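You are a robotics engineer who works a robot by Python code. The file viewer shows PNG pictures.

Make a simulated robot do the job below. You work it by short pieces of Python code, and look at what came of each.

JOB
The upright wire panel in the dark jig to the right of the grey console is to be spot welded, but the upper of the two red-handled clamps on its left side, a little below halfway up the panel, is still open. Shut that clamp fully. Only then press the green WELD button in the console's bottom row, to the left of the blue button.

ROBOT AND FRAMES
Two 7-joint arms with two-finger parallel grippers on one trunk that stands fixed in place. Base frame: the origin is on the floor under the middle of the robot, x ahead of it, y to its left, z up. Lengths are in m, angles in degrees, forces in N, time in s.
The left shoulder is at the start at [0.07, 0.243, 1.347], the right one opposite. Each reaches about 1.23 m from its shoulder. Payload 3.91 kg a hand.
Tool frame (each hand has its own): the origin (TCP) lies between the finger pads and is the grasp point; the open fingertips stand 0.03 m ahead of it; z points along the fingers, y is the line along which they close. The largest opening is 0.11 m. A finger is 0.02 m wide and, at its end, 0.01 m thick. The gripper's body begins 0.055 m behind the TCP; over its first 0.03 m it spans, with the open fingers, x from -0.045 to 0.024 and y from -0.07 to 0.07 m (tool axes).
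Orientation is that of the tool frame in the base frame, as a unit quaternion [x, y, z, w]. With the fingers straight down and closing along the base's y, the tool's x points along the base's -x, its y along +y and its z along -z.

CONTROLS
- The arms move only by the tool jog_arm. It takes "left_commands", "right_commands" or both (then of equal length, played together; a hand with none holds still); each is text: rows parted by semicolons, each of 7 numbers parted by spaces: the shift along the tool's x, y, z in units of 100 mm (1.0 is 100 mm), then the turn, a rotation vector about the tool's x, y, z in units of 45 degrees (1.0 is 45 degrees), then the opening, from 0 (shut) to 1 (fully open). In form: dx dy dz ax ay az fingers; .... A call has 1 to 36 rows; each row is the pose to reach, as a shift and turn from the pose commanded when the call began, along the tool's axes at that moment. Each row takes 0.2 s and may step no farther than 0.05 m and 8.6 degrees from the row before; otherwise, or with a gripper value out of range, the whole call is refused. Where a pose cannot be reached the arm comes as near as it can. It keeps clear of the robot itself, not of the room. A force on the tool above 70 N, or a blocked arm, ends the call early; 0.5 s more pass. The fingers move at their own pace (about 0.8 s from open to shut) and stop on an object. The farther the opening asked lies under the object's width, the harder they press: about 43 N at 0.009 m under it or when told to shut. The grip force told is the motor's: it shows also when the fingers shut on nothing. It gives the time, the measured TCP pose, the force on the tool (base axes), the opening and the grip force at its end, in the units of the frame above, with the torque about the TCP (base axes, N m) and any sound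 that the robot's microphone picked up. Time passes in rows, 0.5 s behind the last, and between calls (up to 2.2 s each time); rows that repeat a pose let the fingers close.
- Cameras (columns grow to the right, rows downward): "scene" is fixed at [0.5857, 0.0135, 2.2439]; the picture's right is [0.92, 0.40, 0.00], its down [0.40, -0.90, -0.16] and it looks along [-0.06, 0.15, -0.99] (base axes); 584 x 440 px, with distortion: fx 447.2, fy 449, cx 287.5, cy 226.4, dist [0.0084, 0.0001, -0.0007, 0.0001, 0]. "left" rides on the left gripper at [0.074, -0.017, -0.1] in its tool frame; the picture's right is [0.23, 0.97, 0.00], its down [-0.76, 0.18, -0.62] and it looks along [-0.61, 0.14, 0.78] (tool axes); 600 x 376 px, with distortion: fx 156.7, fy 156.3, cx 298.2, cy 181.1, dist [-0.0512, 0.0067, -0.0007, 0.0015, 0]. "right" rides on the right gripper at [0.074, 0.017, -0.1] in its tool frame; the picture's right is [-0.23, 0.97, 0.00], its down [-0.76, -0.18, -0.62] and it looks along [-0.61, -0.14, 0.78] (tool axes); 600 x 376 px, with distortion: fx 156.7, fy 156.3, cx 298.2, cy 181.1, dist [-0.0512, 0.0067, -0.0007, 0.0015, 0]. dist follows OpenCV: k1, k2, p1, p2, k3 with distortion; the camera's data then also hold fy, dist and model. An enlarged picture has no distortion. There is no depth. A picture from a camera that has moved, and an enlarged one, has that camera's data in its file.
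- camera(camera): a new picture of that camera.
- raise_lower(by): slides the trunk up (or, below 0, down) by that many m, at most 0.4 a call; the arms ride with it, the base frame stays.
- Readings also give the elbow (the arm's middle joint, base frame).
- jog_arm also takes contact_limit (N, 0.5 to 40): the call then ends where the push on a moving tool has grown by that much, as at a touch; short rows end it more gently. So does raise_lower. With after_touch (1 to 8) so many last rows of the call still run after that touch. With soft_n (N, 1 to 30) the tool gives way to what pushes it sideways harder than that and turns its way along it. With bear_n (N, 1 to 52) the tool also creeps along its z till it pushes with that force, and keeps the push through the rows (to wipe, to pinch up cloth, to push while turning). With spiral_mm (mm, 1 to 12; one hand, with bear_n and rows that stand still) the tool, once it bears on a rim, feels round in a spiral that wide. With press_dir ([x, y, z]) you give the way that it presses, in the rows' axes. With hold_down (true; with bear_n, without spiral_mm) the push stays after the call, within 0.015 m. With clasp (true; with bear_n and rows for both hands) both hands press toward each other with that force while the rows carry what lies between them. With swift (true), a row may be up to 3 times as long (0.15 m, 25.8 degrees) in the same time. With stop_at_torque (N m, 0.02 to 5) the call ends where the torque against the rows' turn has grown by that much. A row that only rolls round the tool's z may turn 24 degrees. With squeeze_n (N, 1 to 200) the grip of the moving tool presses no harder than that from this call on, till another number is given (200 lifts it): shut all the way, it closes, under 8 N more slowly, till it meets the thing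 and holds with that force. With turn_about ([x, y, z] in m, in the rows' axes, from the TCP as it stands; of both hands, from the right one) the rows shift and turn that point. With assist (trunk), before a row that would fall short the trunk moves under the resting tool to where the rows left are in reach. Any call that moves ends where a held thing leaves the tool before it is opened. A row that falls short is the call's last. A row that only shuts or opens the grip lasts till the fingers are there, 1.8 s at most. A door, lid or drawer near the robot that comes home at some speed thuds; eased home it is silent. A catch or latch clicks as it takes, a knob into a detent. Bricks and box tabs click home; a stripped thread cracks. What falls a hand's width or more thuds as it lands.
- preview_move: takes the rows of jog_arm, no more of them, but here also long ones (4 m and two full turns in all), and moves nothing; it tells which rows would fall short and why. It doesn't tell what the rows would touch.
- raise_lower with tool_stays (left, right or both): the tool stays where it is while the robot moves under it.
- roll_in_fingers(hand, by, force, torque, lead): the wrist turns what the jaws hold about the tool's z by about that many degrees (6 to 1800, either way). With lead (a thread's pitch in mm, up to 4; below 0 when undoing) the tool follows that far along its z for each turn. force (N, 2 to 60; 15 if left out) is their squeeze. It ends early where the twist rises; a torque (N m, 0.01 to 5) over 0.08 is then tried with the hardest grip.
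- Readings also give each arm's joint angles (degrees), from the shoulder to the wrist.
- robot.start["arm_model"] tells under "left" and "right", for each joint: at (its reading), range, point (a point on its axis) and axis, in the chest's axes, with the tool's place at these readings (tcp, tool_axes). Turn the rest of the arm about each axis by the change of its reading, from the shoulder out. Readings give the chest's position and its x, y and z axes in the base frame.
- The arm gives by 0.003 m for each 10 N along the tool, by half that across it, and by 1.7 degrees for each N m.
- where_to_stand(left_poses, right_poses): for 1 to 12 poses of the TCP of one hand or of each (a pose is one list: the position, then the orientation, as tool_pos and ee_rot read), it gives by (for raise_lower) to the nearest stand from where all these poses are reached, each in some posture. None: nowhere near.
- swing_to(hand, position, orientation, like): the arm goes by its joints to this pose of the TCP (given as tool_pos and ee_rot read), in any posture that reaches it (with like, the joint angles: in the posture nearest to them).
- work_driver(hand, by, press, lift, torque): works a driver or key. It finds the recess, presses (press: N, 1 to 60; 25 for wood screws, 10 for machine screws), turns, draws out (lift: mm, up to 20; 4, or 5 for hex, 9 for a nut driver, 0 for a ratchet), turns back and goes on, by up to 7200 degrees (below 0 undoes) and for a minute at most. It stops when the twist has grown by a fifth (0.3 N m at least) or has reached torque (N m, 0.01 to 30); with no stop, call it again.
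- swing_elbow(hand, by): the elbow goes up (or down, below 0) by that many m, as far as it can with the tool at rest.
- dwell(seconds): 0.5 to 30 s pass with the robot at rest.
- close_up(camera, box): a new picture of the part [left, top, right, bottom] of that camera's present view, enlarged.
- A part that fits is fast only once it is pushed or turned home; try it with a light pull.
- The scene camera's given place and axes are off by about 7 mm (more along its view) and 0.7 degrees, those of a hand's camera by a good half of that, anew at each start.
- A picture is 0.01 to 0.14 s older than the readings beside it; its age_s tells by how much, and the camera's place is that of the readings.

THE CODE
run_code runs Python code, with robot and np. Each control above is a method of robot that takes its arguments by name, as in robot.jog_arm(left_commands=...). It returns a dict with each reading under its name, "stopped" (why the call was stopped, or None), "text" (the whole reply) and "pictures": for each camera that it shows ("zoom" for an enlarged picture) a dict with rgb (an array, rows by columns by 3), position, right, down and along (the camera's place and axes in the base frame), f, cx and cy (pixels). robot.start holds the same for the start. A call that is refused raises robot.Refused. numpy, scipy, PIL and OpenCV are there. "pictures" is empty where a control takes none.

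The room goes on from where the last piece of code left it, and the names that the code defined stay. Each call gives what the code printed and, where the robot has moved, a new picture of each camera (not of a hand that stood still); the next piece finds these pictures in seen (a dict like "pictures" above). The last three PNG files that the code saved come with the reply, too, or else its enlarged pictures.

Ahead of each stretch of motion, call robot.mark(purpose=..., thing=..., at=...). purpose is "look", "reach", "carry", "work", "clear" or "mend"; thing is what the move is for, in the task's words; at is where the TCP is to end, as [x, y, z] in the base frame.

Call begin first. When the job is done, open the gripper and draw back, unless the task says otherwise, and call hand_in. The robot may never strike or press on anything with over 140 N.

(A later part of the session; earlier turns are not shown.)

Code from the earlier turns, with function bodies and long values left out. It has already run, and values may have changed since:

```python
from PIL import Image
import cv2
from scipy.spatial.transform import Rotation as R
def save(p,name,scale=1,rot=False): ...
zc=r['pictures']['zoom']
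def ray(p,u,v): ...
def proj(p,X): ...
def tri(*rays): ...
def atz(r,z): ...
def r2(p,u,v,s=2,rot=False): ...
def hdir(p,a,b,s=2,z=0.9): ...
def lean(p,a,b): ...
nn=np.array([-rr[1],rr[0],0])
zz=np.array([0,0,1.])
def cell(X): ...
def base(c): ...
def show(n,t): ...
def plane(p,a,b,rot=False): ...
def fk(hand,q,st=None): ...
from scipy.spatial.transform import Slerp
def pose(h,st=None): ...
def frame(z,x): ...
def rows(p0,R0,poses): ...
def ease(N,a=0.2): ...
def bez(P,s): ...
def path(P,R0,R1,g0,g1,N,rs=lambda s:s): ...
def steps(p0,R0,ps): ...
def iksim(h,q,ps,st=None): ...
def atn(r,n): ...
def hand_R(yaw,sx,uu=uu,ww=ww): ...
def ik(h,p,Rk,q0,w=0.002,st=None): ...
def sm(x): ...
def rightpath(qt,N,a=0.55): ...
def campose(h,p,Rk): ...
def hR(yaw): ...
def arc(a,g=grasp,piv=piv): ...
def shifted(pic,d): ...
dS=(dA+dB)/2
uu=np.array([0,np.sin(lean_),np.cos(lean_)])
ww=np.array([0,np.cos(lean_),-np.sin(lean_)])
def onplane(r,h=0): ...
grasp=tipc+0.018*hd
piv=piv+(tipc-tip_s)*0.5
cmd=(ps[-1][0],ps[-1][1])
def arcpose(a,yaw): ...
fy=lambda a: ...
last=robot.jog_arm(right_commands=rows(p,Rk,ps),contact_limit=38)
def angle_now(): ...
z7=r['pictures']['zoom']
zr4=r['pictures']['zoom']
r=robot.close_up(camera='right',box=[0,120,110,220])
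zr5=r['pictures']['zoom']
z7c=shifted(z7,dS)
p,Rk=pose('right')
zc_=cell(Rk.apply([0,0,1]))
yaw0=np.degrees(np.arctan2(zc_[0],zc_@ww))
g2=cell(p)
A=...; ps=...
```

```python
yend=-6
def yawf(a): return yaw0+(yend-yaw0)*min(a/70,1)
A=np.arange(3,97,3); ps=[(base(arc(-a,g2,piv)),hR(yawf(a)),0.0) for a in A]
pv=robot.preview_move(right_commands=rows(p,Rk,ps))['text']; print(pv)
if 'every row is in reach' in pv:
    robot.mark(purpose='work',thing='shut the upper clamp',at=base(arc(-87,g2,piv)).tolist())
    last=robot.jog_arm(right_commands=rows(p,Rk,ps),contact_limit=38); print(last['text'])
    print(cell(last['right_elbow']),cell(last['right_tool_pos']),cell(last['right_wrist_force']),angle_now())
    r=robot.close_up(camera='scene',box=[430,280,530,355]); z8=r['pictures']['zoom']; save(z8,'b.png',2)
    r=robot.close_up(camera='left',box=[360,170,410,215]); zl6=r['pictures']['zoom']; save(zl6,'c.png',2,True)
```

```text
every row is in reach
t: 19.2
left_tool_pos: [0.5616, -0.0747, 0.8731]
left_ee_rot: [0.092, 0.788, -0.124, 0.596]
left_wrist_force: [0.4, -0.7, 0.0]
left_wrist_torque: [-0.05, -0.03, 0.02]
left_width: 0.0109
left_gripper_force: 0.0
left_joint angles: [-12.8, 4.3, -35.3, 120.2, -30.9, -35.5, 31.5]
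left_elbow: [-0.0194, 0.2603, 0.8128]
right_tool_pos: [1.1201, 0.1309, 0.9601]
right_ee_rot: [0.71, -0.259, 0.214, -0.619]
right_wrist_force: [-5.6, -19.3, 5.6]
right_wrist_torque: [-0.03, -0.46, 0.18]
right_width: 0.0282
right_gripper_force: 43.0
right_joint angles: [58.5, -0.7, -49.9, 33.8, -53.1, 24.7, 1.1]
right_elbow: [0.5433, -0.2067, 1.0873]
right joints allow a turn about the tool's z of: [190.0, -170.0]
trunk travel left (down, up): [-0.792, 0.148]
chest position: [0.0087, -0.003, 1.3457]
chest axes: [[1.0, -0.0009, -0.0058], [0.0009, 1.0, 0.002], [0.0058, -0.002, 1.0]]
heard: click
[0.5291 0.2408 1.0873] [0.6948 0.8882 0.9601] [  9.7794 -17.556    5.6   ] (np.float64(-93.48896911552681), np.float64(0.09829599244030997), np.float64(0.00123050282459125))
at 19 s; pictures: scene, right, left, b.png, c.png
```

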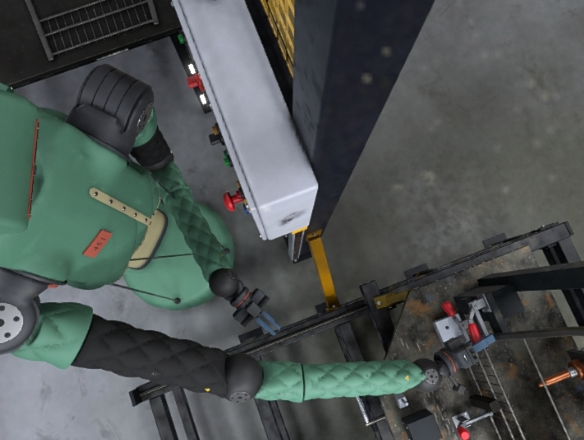

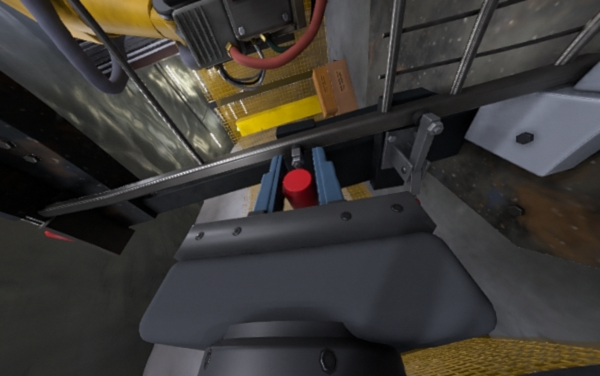

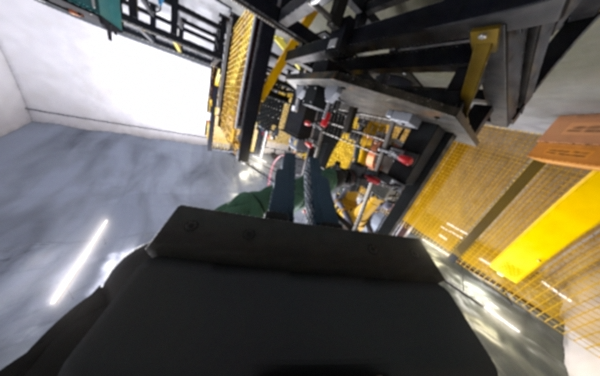

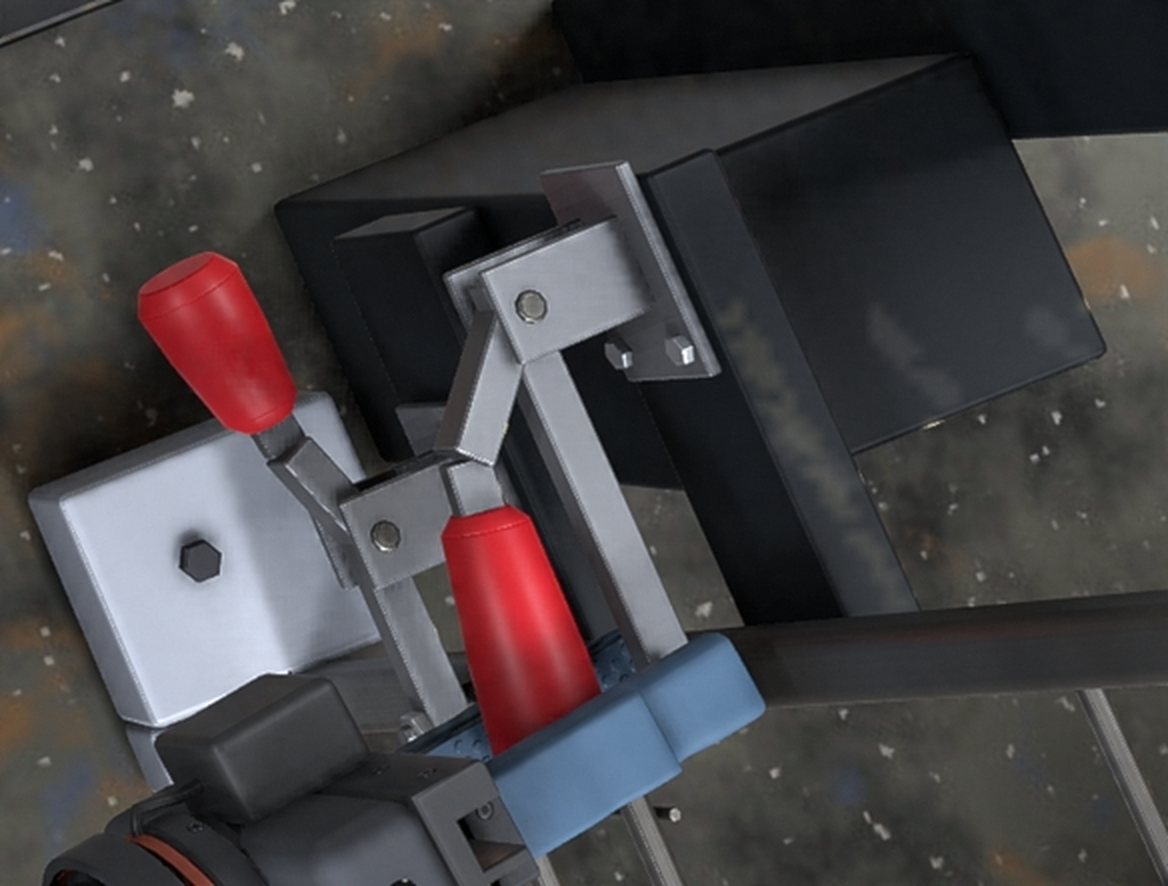

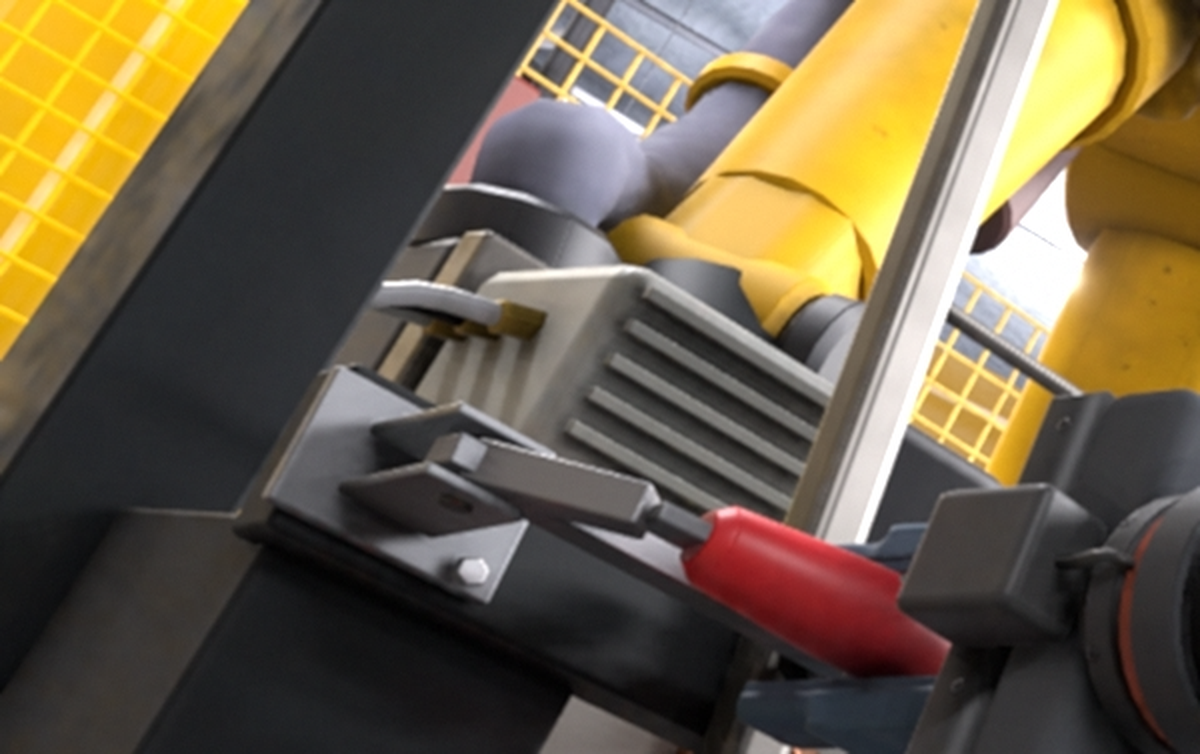

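```python
cmd=(ps[-1][0],ps[-1][1]); print('cmd',cell(cmd[0]))
for nm,uv in (('blue',(620,585)),('dark green',(466,175)),('bright green',(470,238)),('yellow',(568,398)),('red small',(560,478)),('estop face',(485,535)),('top corner',(668,585))):
    print(nm,[cell(atz(r2(zc,*uv),z)).round(3).tolist() for z in (1.18,1.25,1.32,1.39)])
def bR(yaw,pitch,roll):
    y,t=np.radians([yaw,pitch]); z=np.array([np.sin(y)*np.cos(t),np.cos(y)*np.cos(t),np.sin(t)])
    return frame(base(z),base((np.cos(y),-np.sin(y),0)))*R.from_rotvec([0,0,np.radians(roll)])
p0,R0=cmd; zt=R0.apply([0,0,1])
def topath(look,Rl,N=22,mid=(0.62,0.33,1.10)):
    pa=p0-0.004*zt
    ps=[(pa,R0,0.0),(pa,R0,0.55)]
    sl=Slerp([0,1],R.concatenate([R0,Rl]))
    for s in ease(N):
        ps.append((bez([pa,pa-0.28*zt,base(mid),base(look)],s),sl(float(sm((s-0.1)/0.9))),0.55*(1-float(sm((s-0.25)/0.4)))))
    return ps
for roll in (0,90,-90):
  for yaw in (-45,):
    look=(0.27,0.285,1.18); Rl=bR(yaw,0,roll); ps=topath(look,Rl)
    fin=[(base((0.17,0.33,1.18)),bR(-38,0,roll),0),(base((0.10,0.36,1.18)),bR(-32,0,roll),0),(base((0.10,0.39,1.18)),bR(-32,0,roll),0)]
    print(roll,yaw,cell(Rl.apply([1,0,0])).round(2),steps(p0,R0,ps),robot.preview_move(right_commands=rows(p0,R0,ps+fin))['text'])
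    oo=iksim('right',last['right_joint angles'],ps+fin)
    for o in oo[5:24:3]+oo[24:]: print('   ',o[0].round(0),o[1].round(3),o[2].round(3),round(o[3],4))
```

```text
cmd [0.6897 0.8949 0.9584]
blue [[0.163, 0.407, 1.18], [0.179, 0.408, 1.25], [0.195, 0.41, 1.32], [0.21, 0.411, 1.39]]
dark green [[0.013, 0.407, 1.18], [0.039, 0.409, 1.25], [0.065, 0.41, 1.32], [0.09, 0.411, 1.39]]
bright green [[0.034, 0.401, 1.18], [0.059, 0.403, 1.25], [0.083, 0.405, 1.32], [0.107, 0.406, 1.39]]
yellow [[0.098, 0.413, 1.18], [0.118, 0.414, 1.25], [0.138, 0.415, 1.32], [0.158, 0.416, 1.39]]
red small [[0.122, 0.401, 1.18], [0.141, 0.403, 1.25], [0.159, 0.404, 1.32], [0.178, 0.406, 1.39]]
estop face [[0.131, 0.372, 1.18], [0.149, 0.375, 1.25], [0.167, 0.379, 1.32], [0.185, 0.382, 1.39]]
top corner [[0.169, 0.422, 1.18], [0.184, 0.422, 1.25], [0.199, 0.422, 1.32], [0.215, 0.423, 1.39]]
0 -45 [0.71 0.71 0.  ] (np.float64(0.04935641875623023), np.float64(3.5144909332540655)) right hand would fall short: row 23, 24, 25, 26, 27 (row 23: joint 4 at its end (1 is at the shoulder); short by 0.025 m and 0.0 degrees; the last pose is in reach with the trunk moved by 0.05 m; with assist the robot looks for a place from which the rows are in reach)
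    [ 54.  16. -61.  59. -57.  16.  19.] [0.61  0.111 1.055] [0.715 0.598 1.005] 0.0
    [ 52.  31. -65.  82. -57.  13.  26.] [ 0.671 -0.026  1.066] [0.715 0.471 1.031] 0.0
    [ 45.  42. -59.  98. -53.  19.  23.] [ 0.68  -0.141  1.064] [0.703 0.359 1.06 ] 0.0
    [ 37.  50. -52. 111. -48.  26.  18.] [ 0.671 -0.231  1.07 ] [0.667 0.269 1.092] 0.0
    [ 33.  56. -50. 125. -45.  28.  17.] [ 0.664 -0.29   1.087] [0.594 0.204 1.126] 0.0
    [ 36.  59. -59. 140. -53.  19.  25.] [ 0.675 -0.295  1.111] [0.48  0.163 1.162] 0.0001
    [ 57.  58. -84. 145. -73.   3.  45.] [ 0.72  -0.238  1.179] [0.415 0.159 1.173] 0.0228
    [ 108.   20. -137.  145.  -55.  -57.   43.] [0.685 0.118 1.48 ] [0.302 0.209 1.17 ] 0.0465
    [ 103.    8. -129.  145.  -39.  -69.   33.] [0.626 0.22  1.445] [0.205 0.22  1.173] 0.0311
    [ 103.    8. -127.  144.  -38.  -66.   35.] [0.621 0.223 1.451] [0.201 0.229 1.18 ] 0.0
90 -45 [ 0.  0. -1.] (np.float64(0.04935641875623023), np.float64(8.22526956317852)) right hand would fall short: row 23, 24, 25, 26, 27 (row 23: joint 4 at its end (1 is at the shoulder); short by 0.025 m and 0.0 degrees; the last pose is in reach with the trunk moved by 0.05 m; with assist the robot looks for a place from which the rows are in reach)
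    [ 55.  16. -61.  59. -57.  16.  19.] [0.611 0.111 1.056] [0.715 0.598 1.005] 0.0
    [ 58.  33. -74.  82. -55.  10.  39.] [ 0.694 -0.023  1.107] [0.714 0.473 1.042] 0.0001
    [ 60.  46. -78.  98. -46.  14.  53.] [ 0.726 -0.131  1.157] [0.704 0.363 1.084] 0.0
    [ 59.  56. -78. 112. -35.  21.  66.] [ 0.727 -0.218  1.185] [0.671 0.275 1.117] 0.0
    [ 57.  62. -78. 125. -24.  22.  76.] [ 0.717 -0.274  1.199] [0.598 0.208 1.14 ] 0.0
    [ 57.  62. -81. 140. -21.  13.  83.] [ 0.716 -0.277  1.196] [0.481 0.164 1.164] 0.0
    [ 62.  58. -89. 145. -23.   1.  86.] [ 0.728 -0.232  1.198] [0.415 0.159 1.173] 0.0227
    [  69.   40. -101.  145.  -26.  -28.   86.] [ 0.73  -0.056  1.183] [0.303 0.205 1.164] 0.0502
    [  68.   25. -102.  145.  -24.  -47.   82.] [0.684 0.069 1.148] [0.206 0.218 1.169] 0.0334
    [  69.   23. -101.  144.  -22.  -45.   83.] [0.68  0.086 1.155] [0.201 0.229 1.18 ] 0.0
-90 -45 [0. 0. 1.] (np.float64(0.04935641875623023), np.float64(8.821787035245116)) right hand would fall short: row 23, 24, 25, 26, 27 (row 23: joint 4 at its end (1 is at the shoulder); short by 0.025 m and 0.0 degrees; the last pose is in reach with the trunk moved by 0.05 m; with assist the robot looks for a place from which the rows are in reach)
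    [ 54.  15. -60.  59. -57.  16.  18.] [0.61  0.111 1.055] [0.715 0.598 1.004] 0.0
    [ 47.  29. -58.  82. -60.  14.  14.] [ 0.65  -0.027  1.034] [0.71  0.469 1.021] 0.0
    [ 33.  36. -43.  97. -60.  24.  -9.] [ 0.619 -0.136  0.983] [0.696 0.356 1.037] 0.0
    [ 22.  39. -32. 110. -58.  35. -32.] [ 0.585 -0.216  0.959] [0.663 0.267 1.065] 0.0
    [ 15.  43. -28. 124. -61.  40. -47.] [ 0.57  -0.274  0.963] [0.594 0.204 1.111] 0.0
    [ 15.  46. -33. 139. -74.  36. -46.] [ 0.578 -0.293  0.979] [0.48  0.164 1.159] 0.0
    [ 18.  44. -41. 145. -91.  32. -32.] [ 0.583 -0.269  0.973] [0.414 0.158 1.171] 0.022
    [  22.   31.  -56.  145. -138.   35.    3.] [ 0.539 -0.161  0.912] [0.299 0.203 1.158] 0.0494
    [  14.   17.  -60.  145. -157.   46.    6.] [ 0.413 -0.104  0.841] [0.202 0.216 1.164] 0.0334
    [  17.   14.  -60.  144. -156.   46.    6.] [ 0.413 -0.075  0.843] [0.201 0.229 1.18 ] 0.0
at 19 s; pictures: scene
```

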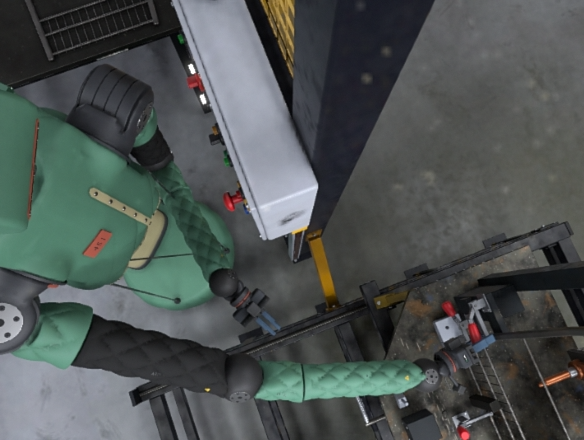

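```python
for roll,pitch,mid in ((0,22,(0.62,0.36,1.08)),(10,22,(0.58,0.36,1.10)),(0,18,(0.55,0.36,1.10))):
    look=(0.19,0.315,1.155); Rl=bR(-40,pitch,roll); ps=topath(look,Rl,N=25,mid=mid)
    fin=[(base((0.10,0.34,1.17)),bR(-38,pitch-2,roll),0),(base((0.033,0.36,1.18)),bR(-35,pitch-4,roll),0),(base((0.033,0.39,1.18)),bR(-35,pitch-4,roll),0)]
    print(roll,pitch,steps(p0,R0,ps),robot.preview_move(right_commands=rows(p0,R0,ps+fin))['text'])
    oo=iksim('right',last['right_joint angles'],ps+fin)
    for o in oo[5:27:3]+oo[27:]: print('   ',o[0].round(0),o[1].round(3),o[2].round(3),round(o[3],4))
```

```text
0 22 (np.float64(0.05162589114857132), np.float64(3.5107908366110796)) every row is in reach
    [ 55.  12. -59.  55. -57.  17.  15.] [0.593 0.137 1.055] [0.715 0.62  1.   ] 0.0001
    [ 51.  26. -62.  75. -57.  13.  23.] [0.65  0.014 1.049] [0.713 0.509 1.016] 0.0
    [ 42.  34. -54.  90. -53.  18.  18.] [ 0.647 -0.088  1.017] [0.701 0.409 1.025] 0.0
    [ 30.  38. -43. 102. -47.  24.  11.] [ 0.615 -0.17   0.981] [0.67  0.326 1.031] 0.0
    [ 20.  40. -36. 114. -42.  29.   6.] [ 0.575 -0.23   0.953] [0.609 0.262 1.038] 0.0
    [ 12.  39. -36. 126. -41.  28.   3.] [ 0.536 -0.268  0.932] [0.511 0.218 1.051] 0.0
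    [ 11.  38. -46. 138. -49.  19.   3.] [ 0.516 -0.267  0.917] [0.38  0.189 1.071] 0.0
    [ 16.  37. -59. 142. -57.   8.   5.] [ 0.534 -0.233  0.921] [0.303 0.18  1.084] 0.0
    [ 43.  31. -90. 143. -59. -22.   6.] [ 0.623 -0.06   0.992] [0.21  0.199 1.105] 0.0
    [ 49.  19. -98. 142. -49. -37.  -5.] [0.595 0.052 0.999] [0.137 0.212 1.121] 0.0
    [ 50.  18. -96. 139. -48. -36.  -3.] [0.591 0.068 1.004] [0.137 0.242 1.121] 0.0
10 22 (np.float64(0.04846218827740402), np.float64(3.6466160083575714)) every row is in reach
    [ 55.  12. -59.  55. -57.  17.  16.] [0.594 0.136 1.056] [0.713 0.62  1.001] 0.0001
    [ 52.  27. -64.  76. -57.  12.  24.] [0.654 0.013 1.055] [0.708 0.51  1.019] 0.0
    [ 43.  35. -56.  91. -53.  16.  22.] [ 0.655 -0.09   1.028] [0.692 0.41  1.032] 0.0
    [ 32.  40. -46. 104. -47.  22.  17.] [ 0.627 -0.171  0.994] [0.656 0.326 1.041] 0.0
    [ 22.  41. -39. 116. -41.  26.  13.] [ 0.589 -0.231  0.966] [0.593 0.263 1.049] 0.0
    [ 14.  41. -39. 128. -40.  25.  11.] [ 0.55  -0.266  0.943] [0.497 0.218 1.059] 0.0
    [ 13.  39. -49. 138. -46.  17.  10.] [ 0.529 -0.262  0.925] [0.373 0.19  1.074] 0.0
    [ 17.  38. -60. 142. -53.   7.  11.] [ 0.54  -0.231  0.925] [0.303 0.18  1.084] 0.0
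    [ 40.  30. -88. 143. -56. -20.  13.] [ 0.613 -0.07   0.979] [0.21  0.199 1.105] 0.0001
    [ 47.  19. -96. 142. -48. -36.   4.] [0.589 0.043 0.989] [0.137 0.212 1.121] 0.0
    [ 48.  18. -95. 139. -47. -35.   5.] [0.586 0.061 0.994] [0.137 0.242 1.121] 0.0
0 18 (np.float64(0.046319394509328926), np.float64(3.31797669608869)) right hand would fall short: row 28, 29 (row 28: joint 4 at its end (1 is at the shoulder); short by 0.084 m and 2.0 degrees; another posture of the arm reaches the last pose; with assist the robot looks for a place from which the rows are in reach)
    [ 55.  12. -59.  55. -57.  17.  16.] [0.594 0.136 1.055] [0.713 0.62  1.001] 0.0001
    [ 52.  27. -64.  77. -57.  11.  25.] [0.655 0.013 1.057] [0.704 0.509 1.019] 0.0
    [ 44.  36. -58.  93. -55.  14.  21.] [ 0.658 -0.091  1.032] [0.682 0.409 1.033] 0.0
    [ 33.  40. -48. 106. -50.  20.  15.] [ 0.631 -0.173  0.999] [0.643 0.325 1.044] 0.0
    [ 23.  42. -41. 118. -46.  24.  10.] [ 0.595 -0.233  0.973] [0.579 0.261 1.056] 0.0
    [ 16.  42. -41. 129. -46.  23.   8.] [ 0.565 -0.266  0.955] [0.487 0.215 1.069] 0.0
    [ 17.  42. -53. 139. -54.  13.   9.] [ 0.562 -0.256  0.949] [0.371 0.186 1.087] 0.0
    [ 26.  41. -68. 143. -60.   0.  12.] [ 0.595 -0.211  0.968] [0.306 0.176 1.096] 0.0
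    [  58.   29. -102.  144.  -58.  -33.   12.] [0.673 0.004 1.081] [0.212 0.196 1.118] 0.0
    [  60.   17. -105.  143.  -46.  -46.    1.] [0.626 0.108 1.075] [0.139 0.209 1.134] 0.0
    [  61.   16. -103.  140.  -45.  -44.    2.] [0.622 0.121 1.082] [0.139 0.239 1.134] 0.0
at 19 s; pictures: scene
```

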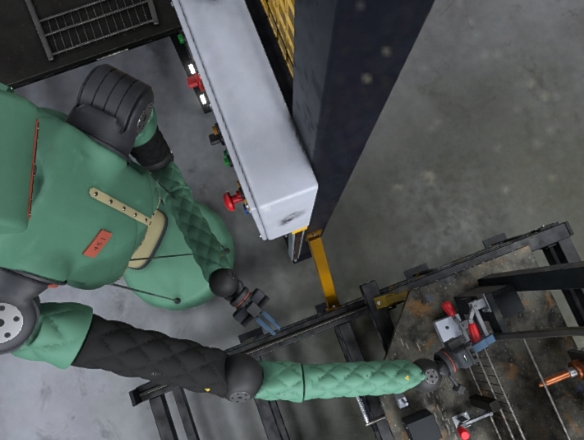

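```python
pa=p0-0.004*zt; pb=p0-0.10*zt
ps=[(pa,R0,0.0),(pa,R0,0.55)]+path([pa,pb],R0,R0,0.55,0.55,4)
print(steps(p0,R0,ps))
robot.mark(purpose='clear',thing='red handle of the upper clamp',at=pb.tolist())
last=robot.jog_arm(right_commands=rows(p0,R0,ps)); print(last['text']); cmd=(pb,R0)
print(cell(last['right_elbow']),cell(last['right_tool_pos']),cell(pb))
r=robot.close_up(camera='scene',box=[430,280,530,355]); z9=r['pictures']['zoom']; save(z9,'b.png',2)
r=robot.close_up(camera='right',box=[250,95,400,190]); zr6=r['pictures']['zoom']; save(zr6,'c.png',2)
```

```text
(np.float64(0.028053769725306914), np.float64(0.0))
t: 21.9
left_tool_pos: [0.5632, -0.073, 0.871]
left_ee_rot: [0.092, 0.788, -0.125, 0.596]
left_wrist_force: [-0.2, 0.8, -0.4]
left_wrist_torque: [0.01, 0.01, -0.02]
left_width: 0.0109
left_gripper_force: 0.0
left_joint angles: [-12.8, 4.4, -35.3, 120.2, -30.8, -35.5, 31.4]
left_elbow: [-0.0194, 0.2603, 0.8128]
right_tool_pos: [1.0592, 0.063, 0.9721]
right_ee_rot: [0.711, -0.26, 0.212, -0.618]
right_wrist_force: [0.3, 0.1, 0.6]
right_wrist_torque: [0.02, 0.03, 0.0]
right_width: 0.0606
right_gripper_force: 0.0
right_joint angles: [55.3, 15.0, -61.3, 58.9, -56.2, 15.3, 17.9]
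right_elbow: [0.516, -0.3478, 1.0587]
right joints allow a turn about the tool's z of: [240.0, -190.0]
trunk travel left (down, up): [-0.792, 0.148]
chest position: [0.0099, -0.0007, 1.3466]
chest axes: [[1.0, -0.0002, -0.0074], [0.0002, 1.0, 0.0008], [0.0074, -0.0008, 1.0]]
[0.6102 0.1221 1.0587] [0.7003 0.7972 0.9721] [0.7002 0.7965 0.9728]
at 22 s; pictures: scene, right, b.png, c.png
```

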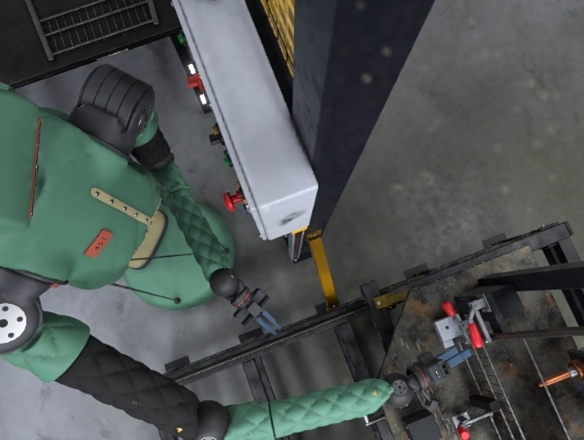

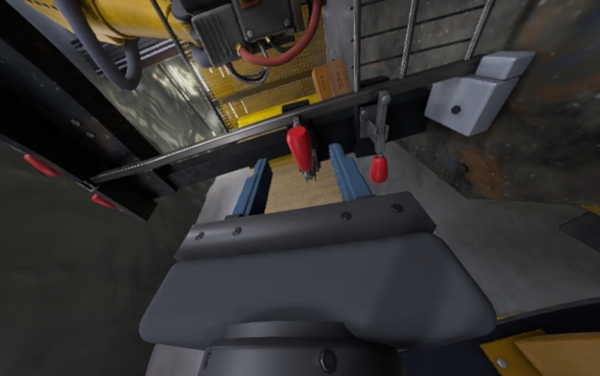

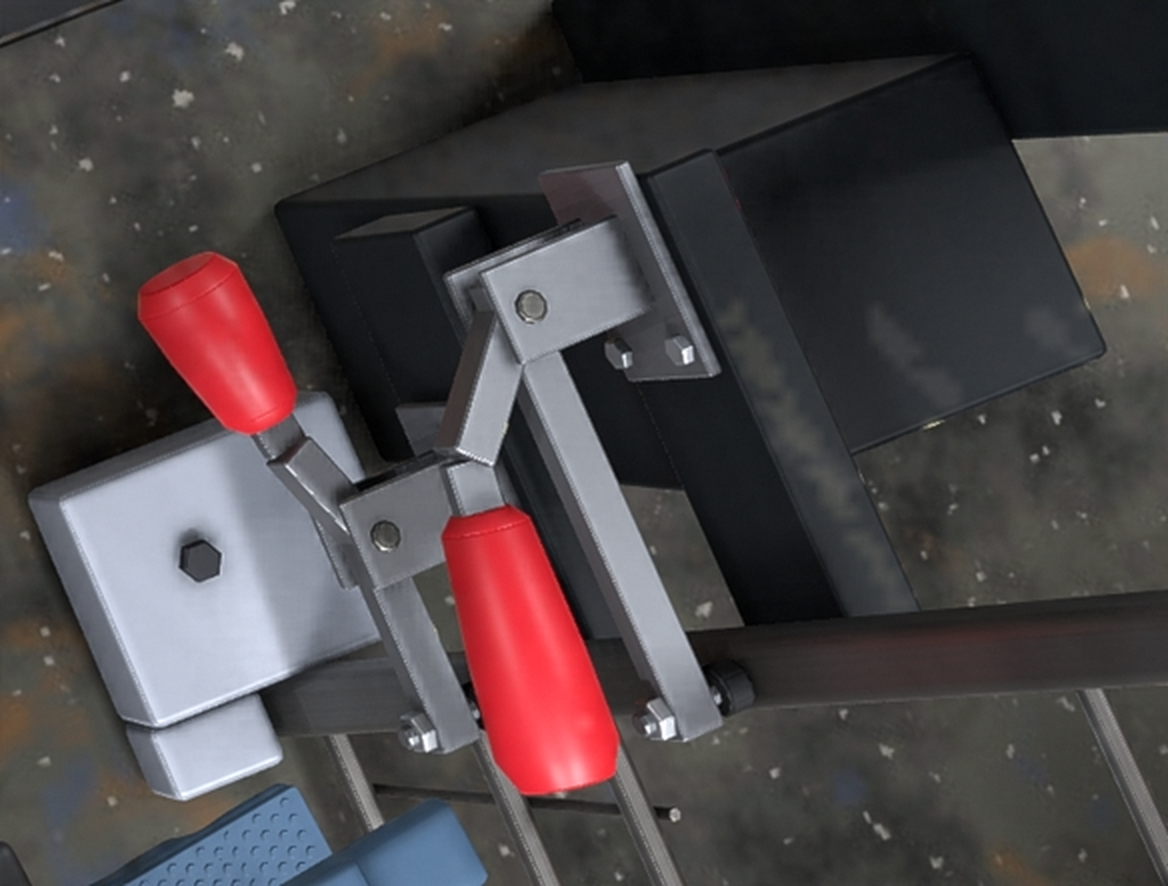

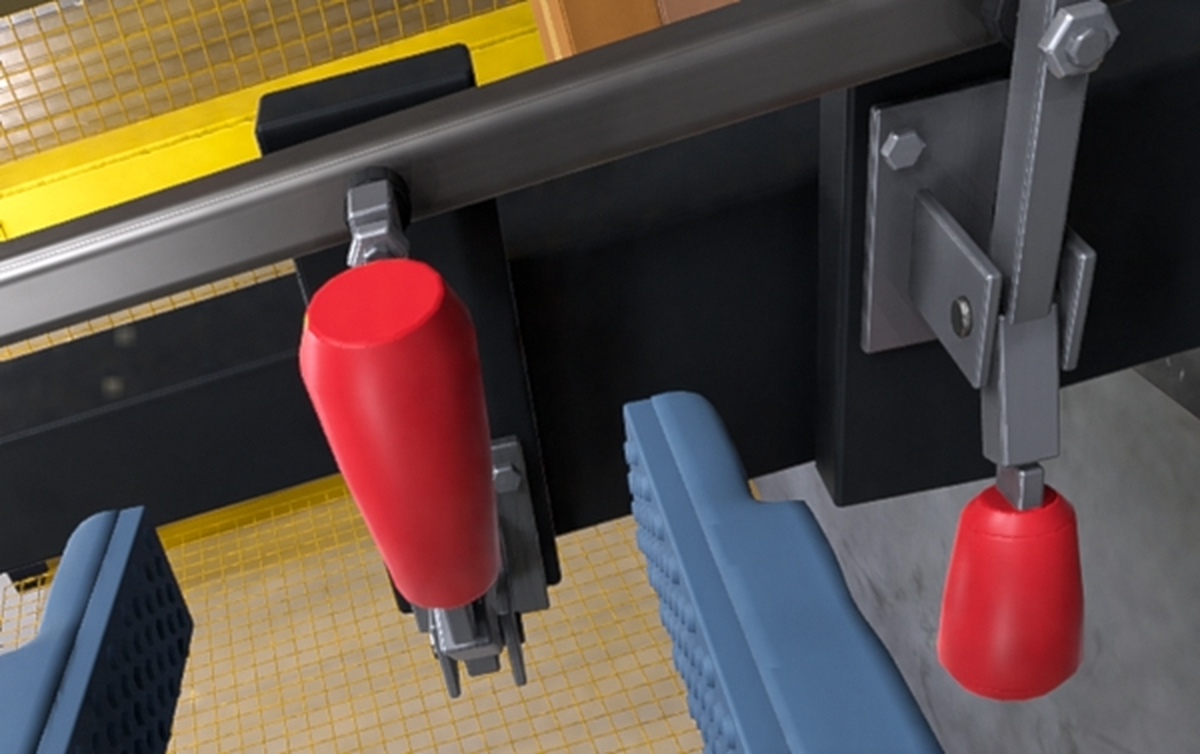

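```python
p0,R0=cmd; zt=R0.apply([0,0,1])
look=(0.19,0.315,1.155); Rl=bR(-40,22,10)
sl=Slerp([0,1],R.concatenate([R0,Rl]))
ps=[(bez([p0,p0-0.24*zt,base((0.56,0.335,1.10)),base(look)],s),sl(float(sm(s))),0.55*(1-float(sm(s/0.5)))) for s in ease(22)]
fin=[(base((0.10,0.34,1.17)),bR(-38,20,10),0),(base((0.033,0.36,1.18)),bR(-35,18,10),0),(base((0.033,0.39,1.18)),bR(-35,18,10),0)]
HP=np.array([[0,0,0.03],[0.024,0.07,-0.055],[0.024,-0.07,-0.055],[-0.045,0.07,-0.055],[-0.045,-0.07,-0.055],[0.1,0.04,-0.09],[0.1,-0.005,-0.09]])
def boxd(P,lo,hi): return np.linalg.norm(np.maximum(0,np.maximum(np.array(lo)-P,P-np.array(hi))),axis=1).min()
print('console clearance',min(boxd(cell(p+Rk.apply(HP)),(-0.5,0.40,0),(0.25,0.65,1.6)) for p,Rk,g in ps))
pv=robot.preview_move(right_commands=rows(p0,R0,ps+fin))['text']; print(steps(p0,R0,ps),pv)
if 'every row is in reach' in pv and steps(p0,R0,ps)[0]<0.05:
    robot.mark(purpose='reach',thing='green WELD button',at=base(look).tolist())
    last=robot.jog_arm(right_commands=rows(p0,R0,ps)); print(last['text']); cmd=(ps[-1][0],ps[-1][1])
    print(cell(last['right_elbow']),cell(last['right_tool_pos']))
```

```text
console clearance 0.055325803298684244
(np.float64(0.05156722278861791), np.float64(3.719162398262106)) every row is in reach
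at 22 s; pictures: scene
```

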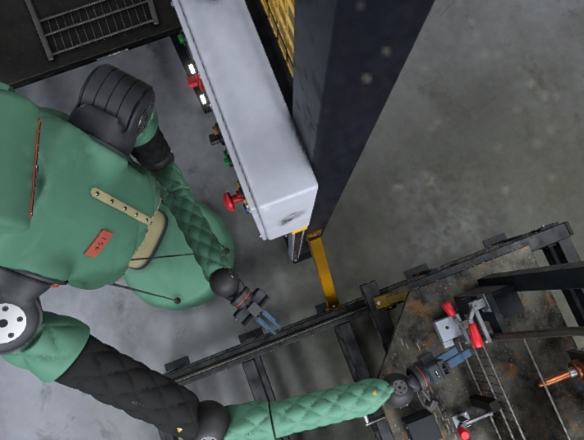

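```python
ps=[(bez([p0,p0-0.24*zt,base((0.56,0.335,1.10)),base(look)],s),sl(float(sm(s))),0.55*(1-float(sm(s/0.5)))) for s in ease(24)]
pv=robot.preview_move(right_commands=rows(p0,R0,ps+fin))['text']; print(steps(p0,R0,ps),pv)
if 'every row is in reach' in pv and steps(p0,R0,ps)[0]<0.05:
    robot.mark(purpose='reach',thing='green WELD button',at=base(look).tolist())
    last=robot.jog_arm(right_commands=rows(p0,R0,ps)); print(last['text']); cmd=(ps[-1][0],ps[-1][1])
    print(cell(last['right_elbow']),cell(last['right_tool_pos']))
```

```text
(np.float64(0.048092219346364734), np.float64(3.411274409183509)) every row is in reach
t: 27.9
left_tool_pos: [0.5623, -0.074, 0.8728]
left_ee_rot: [0.092, 0.788, -0.124, 0.596]
left_wrist_force: [-1.2, -0.3, 0.5]
left_wrist_torque: [0.03, 0.01, 0.02]
left_width: 0.0109
left_gripper_force: 0.0
left_joint angles: [-12.5, 4.4, -35.2, 119.8, -30.5, -35.4, 31.5]
left_elbow: [-0.0203, 0.2617, 0.8135]
right_tool_pos: [0.357, 0.0862, 1.1548]
right_ee_rot: [-0.555, 0.076, 0.034, 0.828]
right_wrist_force: [1.2, -0.8, -0.8]
right_wrist_torque: [0.02, -0.01, -0.01]
right_width: 0.0
right_gripper_force: 33.1
right_joint angles: [18.6, 38.1, -62.8, 142.8, -50.2, 4.7, 8.4]
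right_elbow: [0.2276, -0.551, 0.9302]
right joints allow a turn about the tool's z of: [290.0, -210.0]
trunk travel left (down, up): [-0.792, 0.148]
chest position: [0.005, -0.0024, 1.3465]
chest axes: [[1.0, 0.0001, -0.0039], [-0.0001, 1.0, 0.0018], [0.0039, -0.0018, 1.0]]
[ 0.5517 -0.2258  0.9302] [0.1898 0.3144 1.1548]
at 28 s; pictures: scene, right
```

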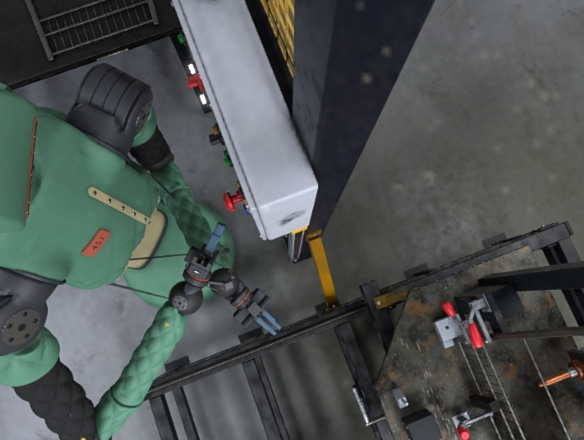

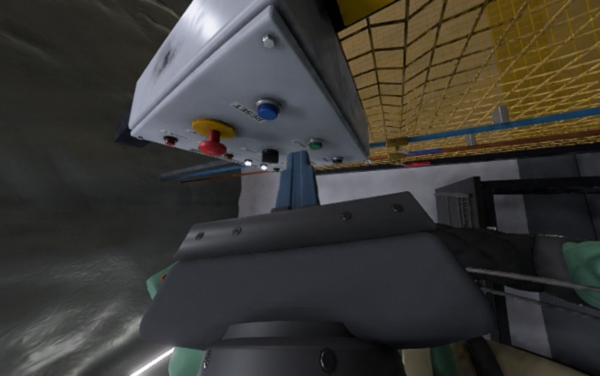

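```python
S4=dict(seen)
def rot90save(p,name,s=2):
    im=Image.fromarray(p['rgb']); im=im.resize((im.width*s,im.height*s),Image.LANCZOS).rotate(-90,expand=True); im.save(name)
r=robot.close_up(camera='right',box=[150,80,370,185]); zb1=r['pictures']['zoom']; save(zb1,'a.png',2)
r=robot.close_up(camera='right',box=[280,125,345,168]); zb2=r['pictures']['zoom']; save(zb2,'b.png',2)
r=robot.close_up(camera='scene',box=[180,130,290,270]); zc2=r['pictures']['zoom']; save(zc2,'c.png',2)
```

```text
at 28 s; pictures: a.png, b.png, c.png
```

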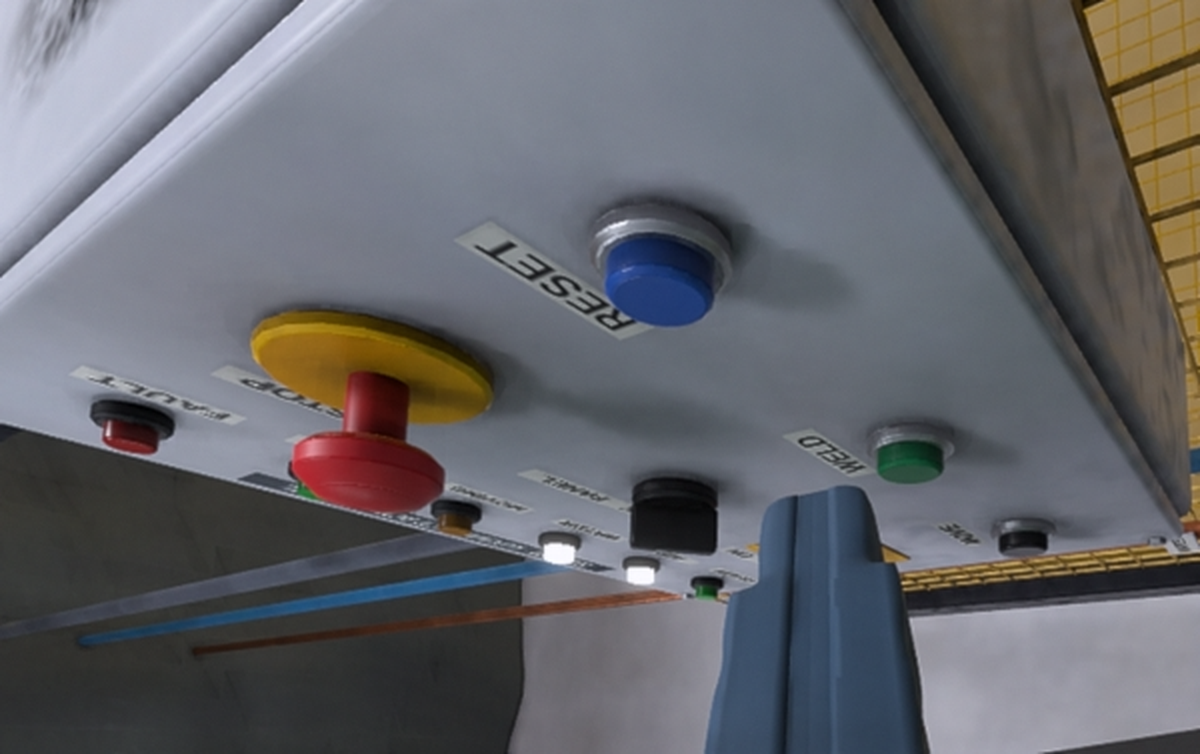

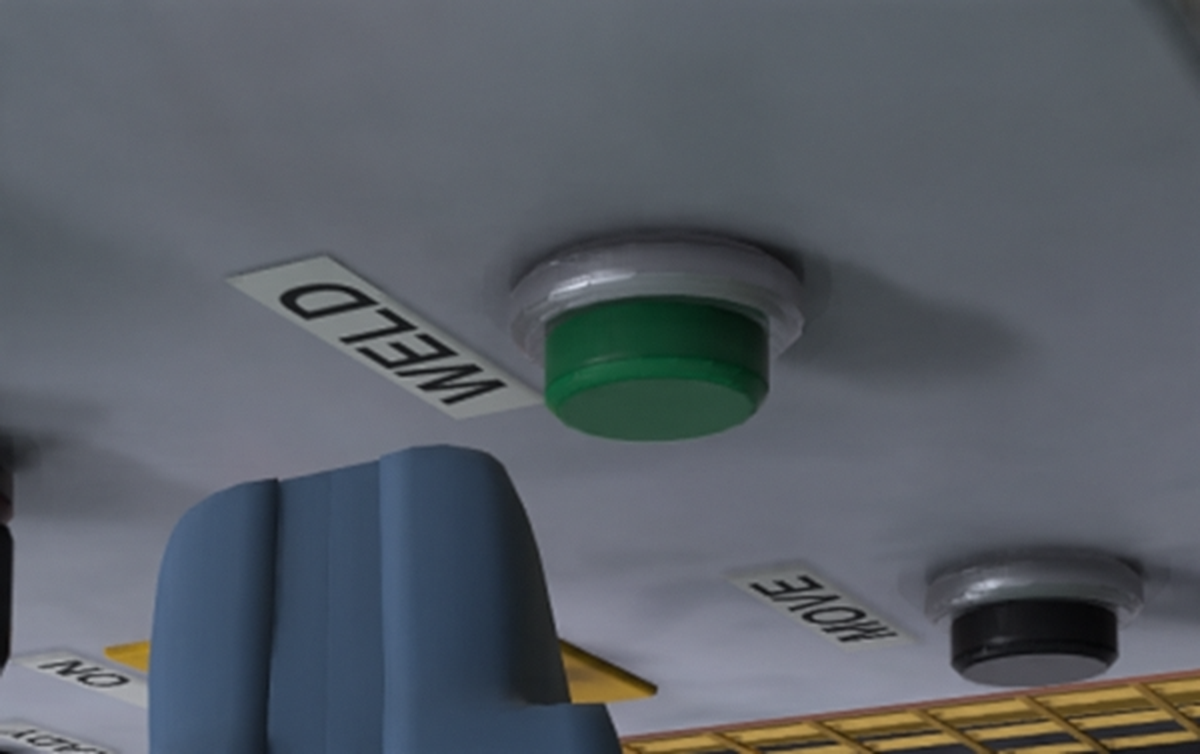

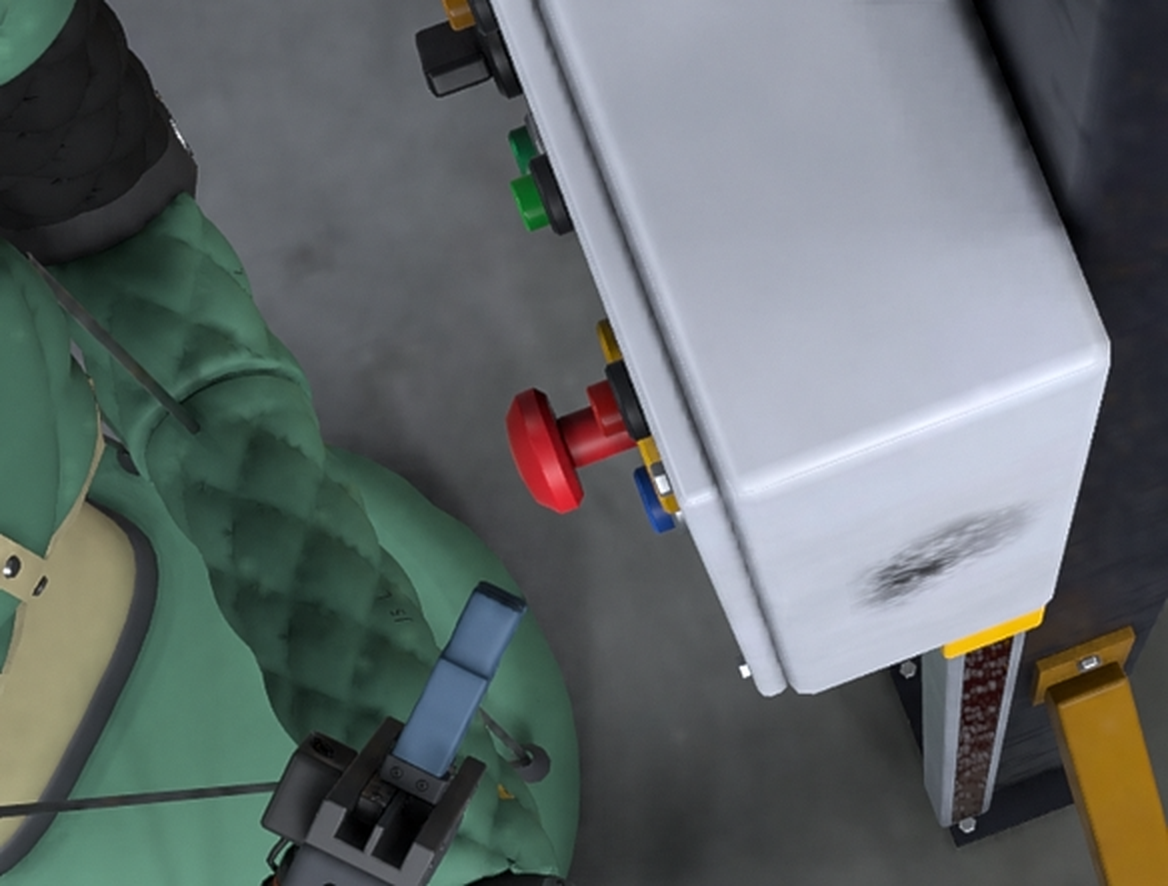

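```python
p,Rk=pose('right')
for v in ([0,0,0.03],[0.01,0,0.03],[-0.01,0,0.03],[0.01,0.01,0.03],[0.01,-0.01,0.03]): 
    X=p+Rk.apply(v); print(v,(proj(zc2,X)*2+.5).round(0),(proj(zb2,X)*2+.5).round(0))
T=p+Rk.apply([0,0,0.03]); dS2=T-atz(r2(zc2,504,593),T[2]); print('scene offset',cell(dS2))
zc2c=shifted(zc2,dS2)
for nm,pic in (('raw',zc2),('corr',zc2c)):
    show(nm+' weld',tri(r2(pic,521.5,161.5),r2(zb2,657,409)))
    show(nm+' blue',tri(r2(pic,647,503),r2(zb1,660,300)))
    show(nm+' estop',tri(r2(pic,527,458),r2(zb1,366,497)))
    show(nm+' selector',tri(r2(pic,423,65),r2(zb1,673,546)))
print('move',atn(r2(zb2,1033,669),0.405))
```

```text
[0, 0, 0.03] [[484. 596.]] [[344. 595.]]
[0.01, 0, 0.03] [[507. 607.]] [[301. 434.]]
[-0.01, 0, 0.03] [[460. 584.]] [[385. 743.]]
[0.01, 0.01, 0.03] [[512. 601.]] [[486. 395.]]
[0.01, -0.01, 0.03] [[503. 614.]] [[119. 473.]]
scene offset [-0.0019 -0.0076  0.    ]
raw weld [0.3069 0.263  1.2138] cell [0.0289 0.4031 1.2138] [0.0061, 0.0061]
raw blue [0.4046 0.1641 1.2129] cell [0.168  0.403  1.2129] [0.0056, 0.0056]
raw estop [0.3832 0.144  1.329 ] cell [0.1672 0.3736 1.329 ] [0.0047, 0.0047]
raw selector [0.2956 0.2524 1.3309] cell [0.0285 0.3876 1.3309] [0.0039, 0.0039]
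corr weld [0.3037 0.2606 1.214 ] cell [0.0284 0.3992 1.214 ] [0.0022, 0.0022]
corr blue [0.4013 0.161  1.2117] cell [0.1678 0.3985 1.2117] [0.0019, 0.0019]
corr estop [0.3799 0.1417 1.3287] cell [0.1665 0.3697 1.3287] [0.0008, 0.0008]
corr selector [0.2924 0.2502 1.3313] cell [0.0278 0.3838 1.3313] [0.0, 0.0]
move [-0.1467  0.405   1.2261]
at 28 s; pictures: none, as the robot has not moved
```

```python
t=tri(r2(zc2c,521.5,161.5),r2(zb2,657-20,409-26)); show('weld',t); W=cell(t[0])
p0,R0=cmd
lead=np.array([0.007,0.005,0.03])
for yaw,pitch in ((-32,20),(-34,22),(-36,24)):
    Rp=bR(yaw,pitch,10); pc=base(W)-Rp.apply(lead); pp=pc-0.022*nn
    ps=path([p0,p0+(pp-p0)*0.55+0.004*nn-0.008*zz,pp],R0,Rp,0,0,7)
    fin=[(pp+nn*d,Rp,0) for d in (0.01,0.02,0.035)]
    pv=robot.preview_move(right_commands=rows(p0,R0,ps+fin))['text']; print(yaw,pitch,cell(pp),steps(p0,R0,ps),pv)
    allp=np.vstack([cell(p_+R_.apply(HP)) for p_,R_,g in ps+fin])
    print(' blue',boxd(allp,(0.152,0.398,1.196),(0.184,0.42,1.228)),'estop',boxd(allp,(0.14,0.369,1.30),(0.195,0.42,1.36)),'sel',boxd(allp,(0.01,0.383,1.31),(0.046,0.42,1.35)),'body n max',cell(fin[-1][0]+Rp.apply(HP[1:]))[:,1].max())
    oo=iksim('right',last['right_joint angles'],ps+fin); print(oo[6],base(oo[6][2]))
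    if 'every row is in reach' in pv: break
```

```text
weld [0.3056 0.2608 1.2159] cell [0.0296 0.4007 1.2159] [0.0008, 0.0008]
-32 20 [0.0405 0.3498 1.2114] (np.float64(0.028401589533725118), np.float64(1.3769419848024977)) right hand would fall short: row 4, 5, 6, 7 (row 4: joint 4 at its end (1 is at the shoulder); short by 0.028 m and 2.0 degrees; another posture of the arm reaches the last pose; with assist the robot looks for a place from which the rows are in reach)
 blue 0.03944922069533824 estop 0.06201365324576664 sel 0.08834441520230607 body n max 0.3780240595178275
(array([ 41.4204,  19.4609, -90.6617, 144.5295, -42.8765, -35.9224,
        -5.4006]), array([0.5629, 0.0191, 0.958 ]), array([0.1351, 0.1983, 1.1465]), np.float64(1.5621902506844814e-06)) [0.236  0.0434 1.1465]
-34 22 [0.0414 0.3503 1.2103] (np.float64(0.02822553226594571), np.float64(1.0019203473323859)) every row is in reach
 blue 0.038195550114830015 estop 0.06261564794684553 sel 0.08842121372328382 body n max 0.3849536847434709
(array([ 39.4046,  20.1493, -88.9871, 143.6069, -45.2666, -30.9856,
        -3.1655]), array([0.5574, 0.0046, 0.9481]), array([0.1399, 0.2042, 1.1393]), np.float64(1.4824586412838825e-06)) [0.2435 0.0442 1.1393]
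at 28 s; pictures: scene
```

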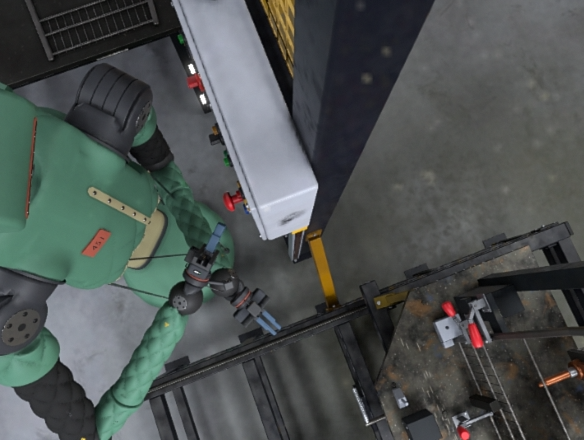

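```python
r=robot.close_up(camera='right',box=[330,230,600,376]); zt1=r['pictures']['zoom']; save(zt1,'a.png',2)
r=robot.close_up(camera='scene',box=[70,150,240,320]); zt2=r['pictures']['zoom']; 
im=cv2.resize(zt2['rgb'],None,fx=2,fy=2,interpolation=cv2.INTER_CUBIC).copy()
Rp=bR(-36,22,10); pc=base(W)-Rp.apply(lead); pp=pc-0.022*nn
for v,rad in (([0,0,-0.19],0.045),([-0.045,0,-0.07],0.005),([0,0,-0.125],0.045),([0,0,0.03],0.005)):
    X=pp+Rp.apply(v); u=(proj(zt2,X)*2+.5)[0]; cv2.circle(im,(int(u[0]),int(u[1])),int(rad*2*zt2['f']/1.1),(255,255,0),2)
save(im,'b.png')
```

```text
at 28 s; pictures: a.png, b.png
```

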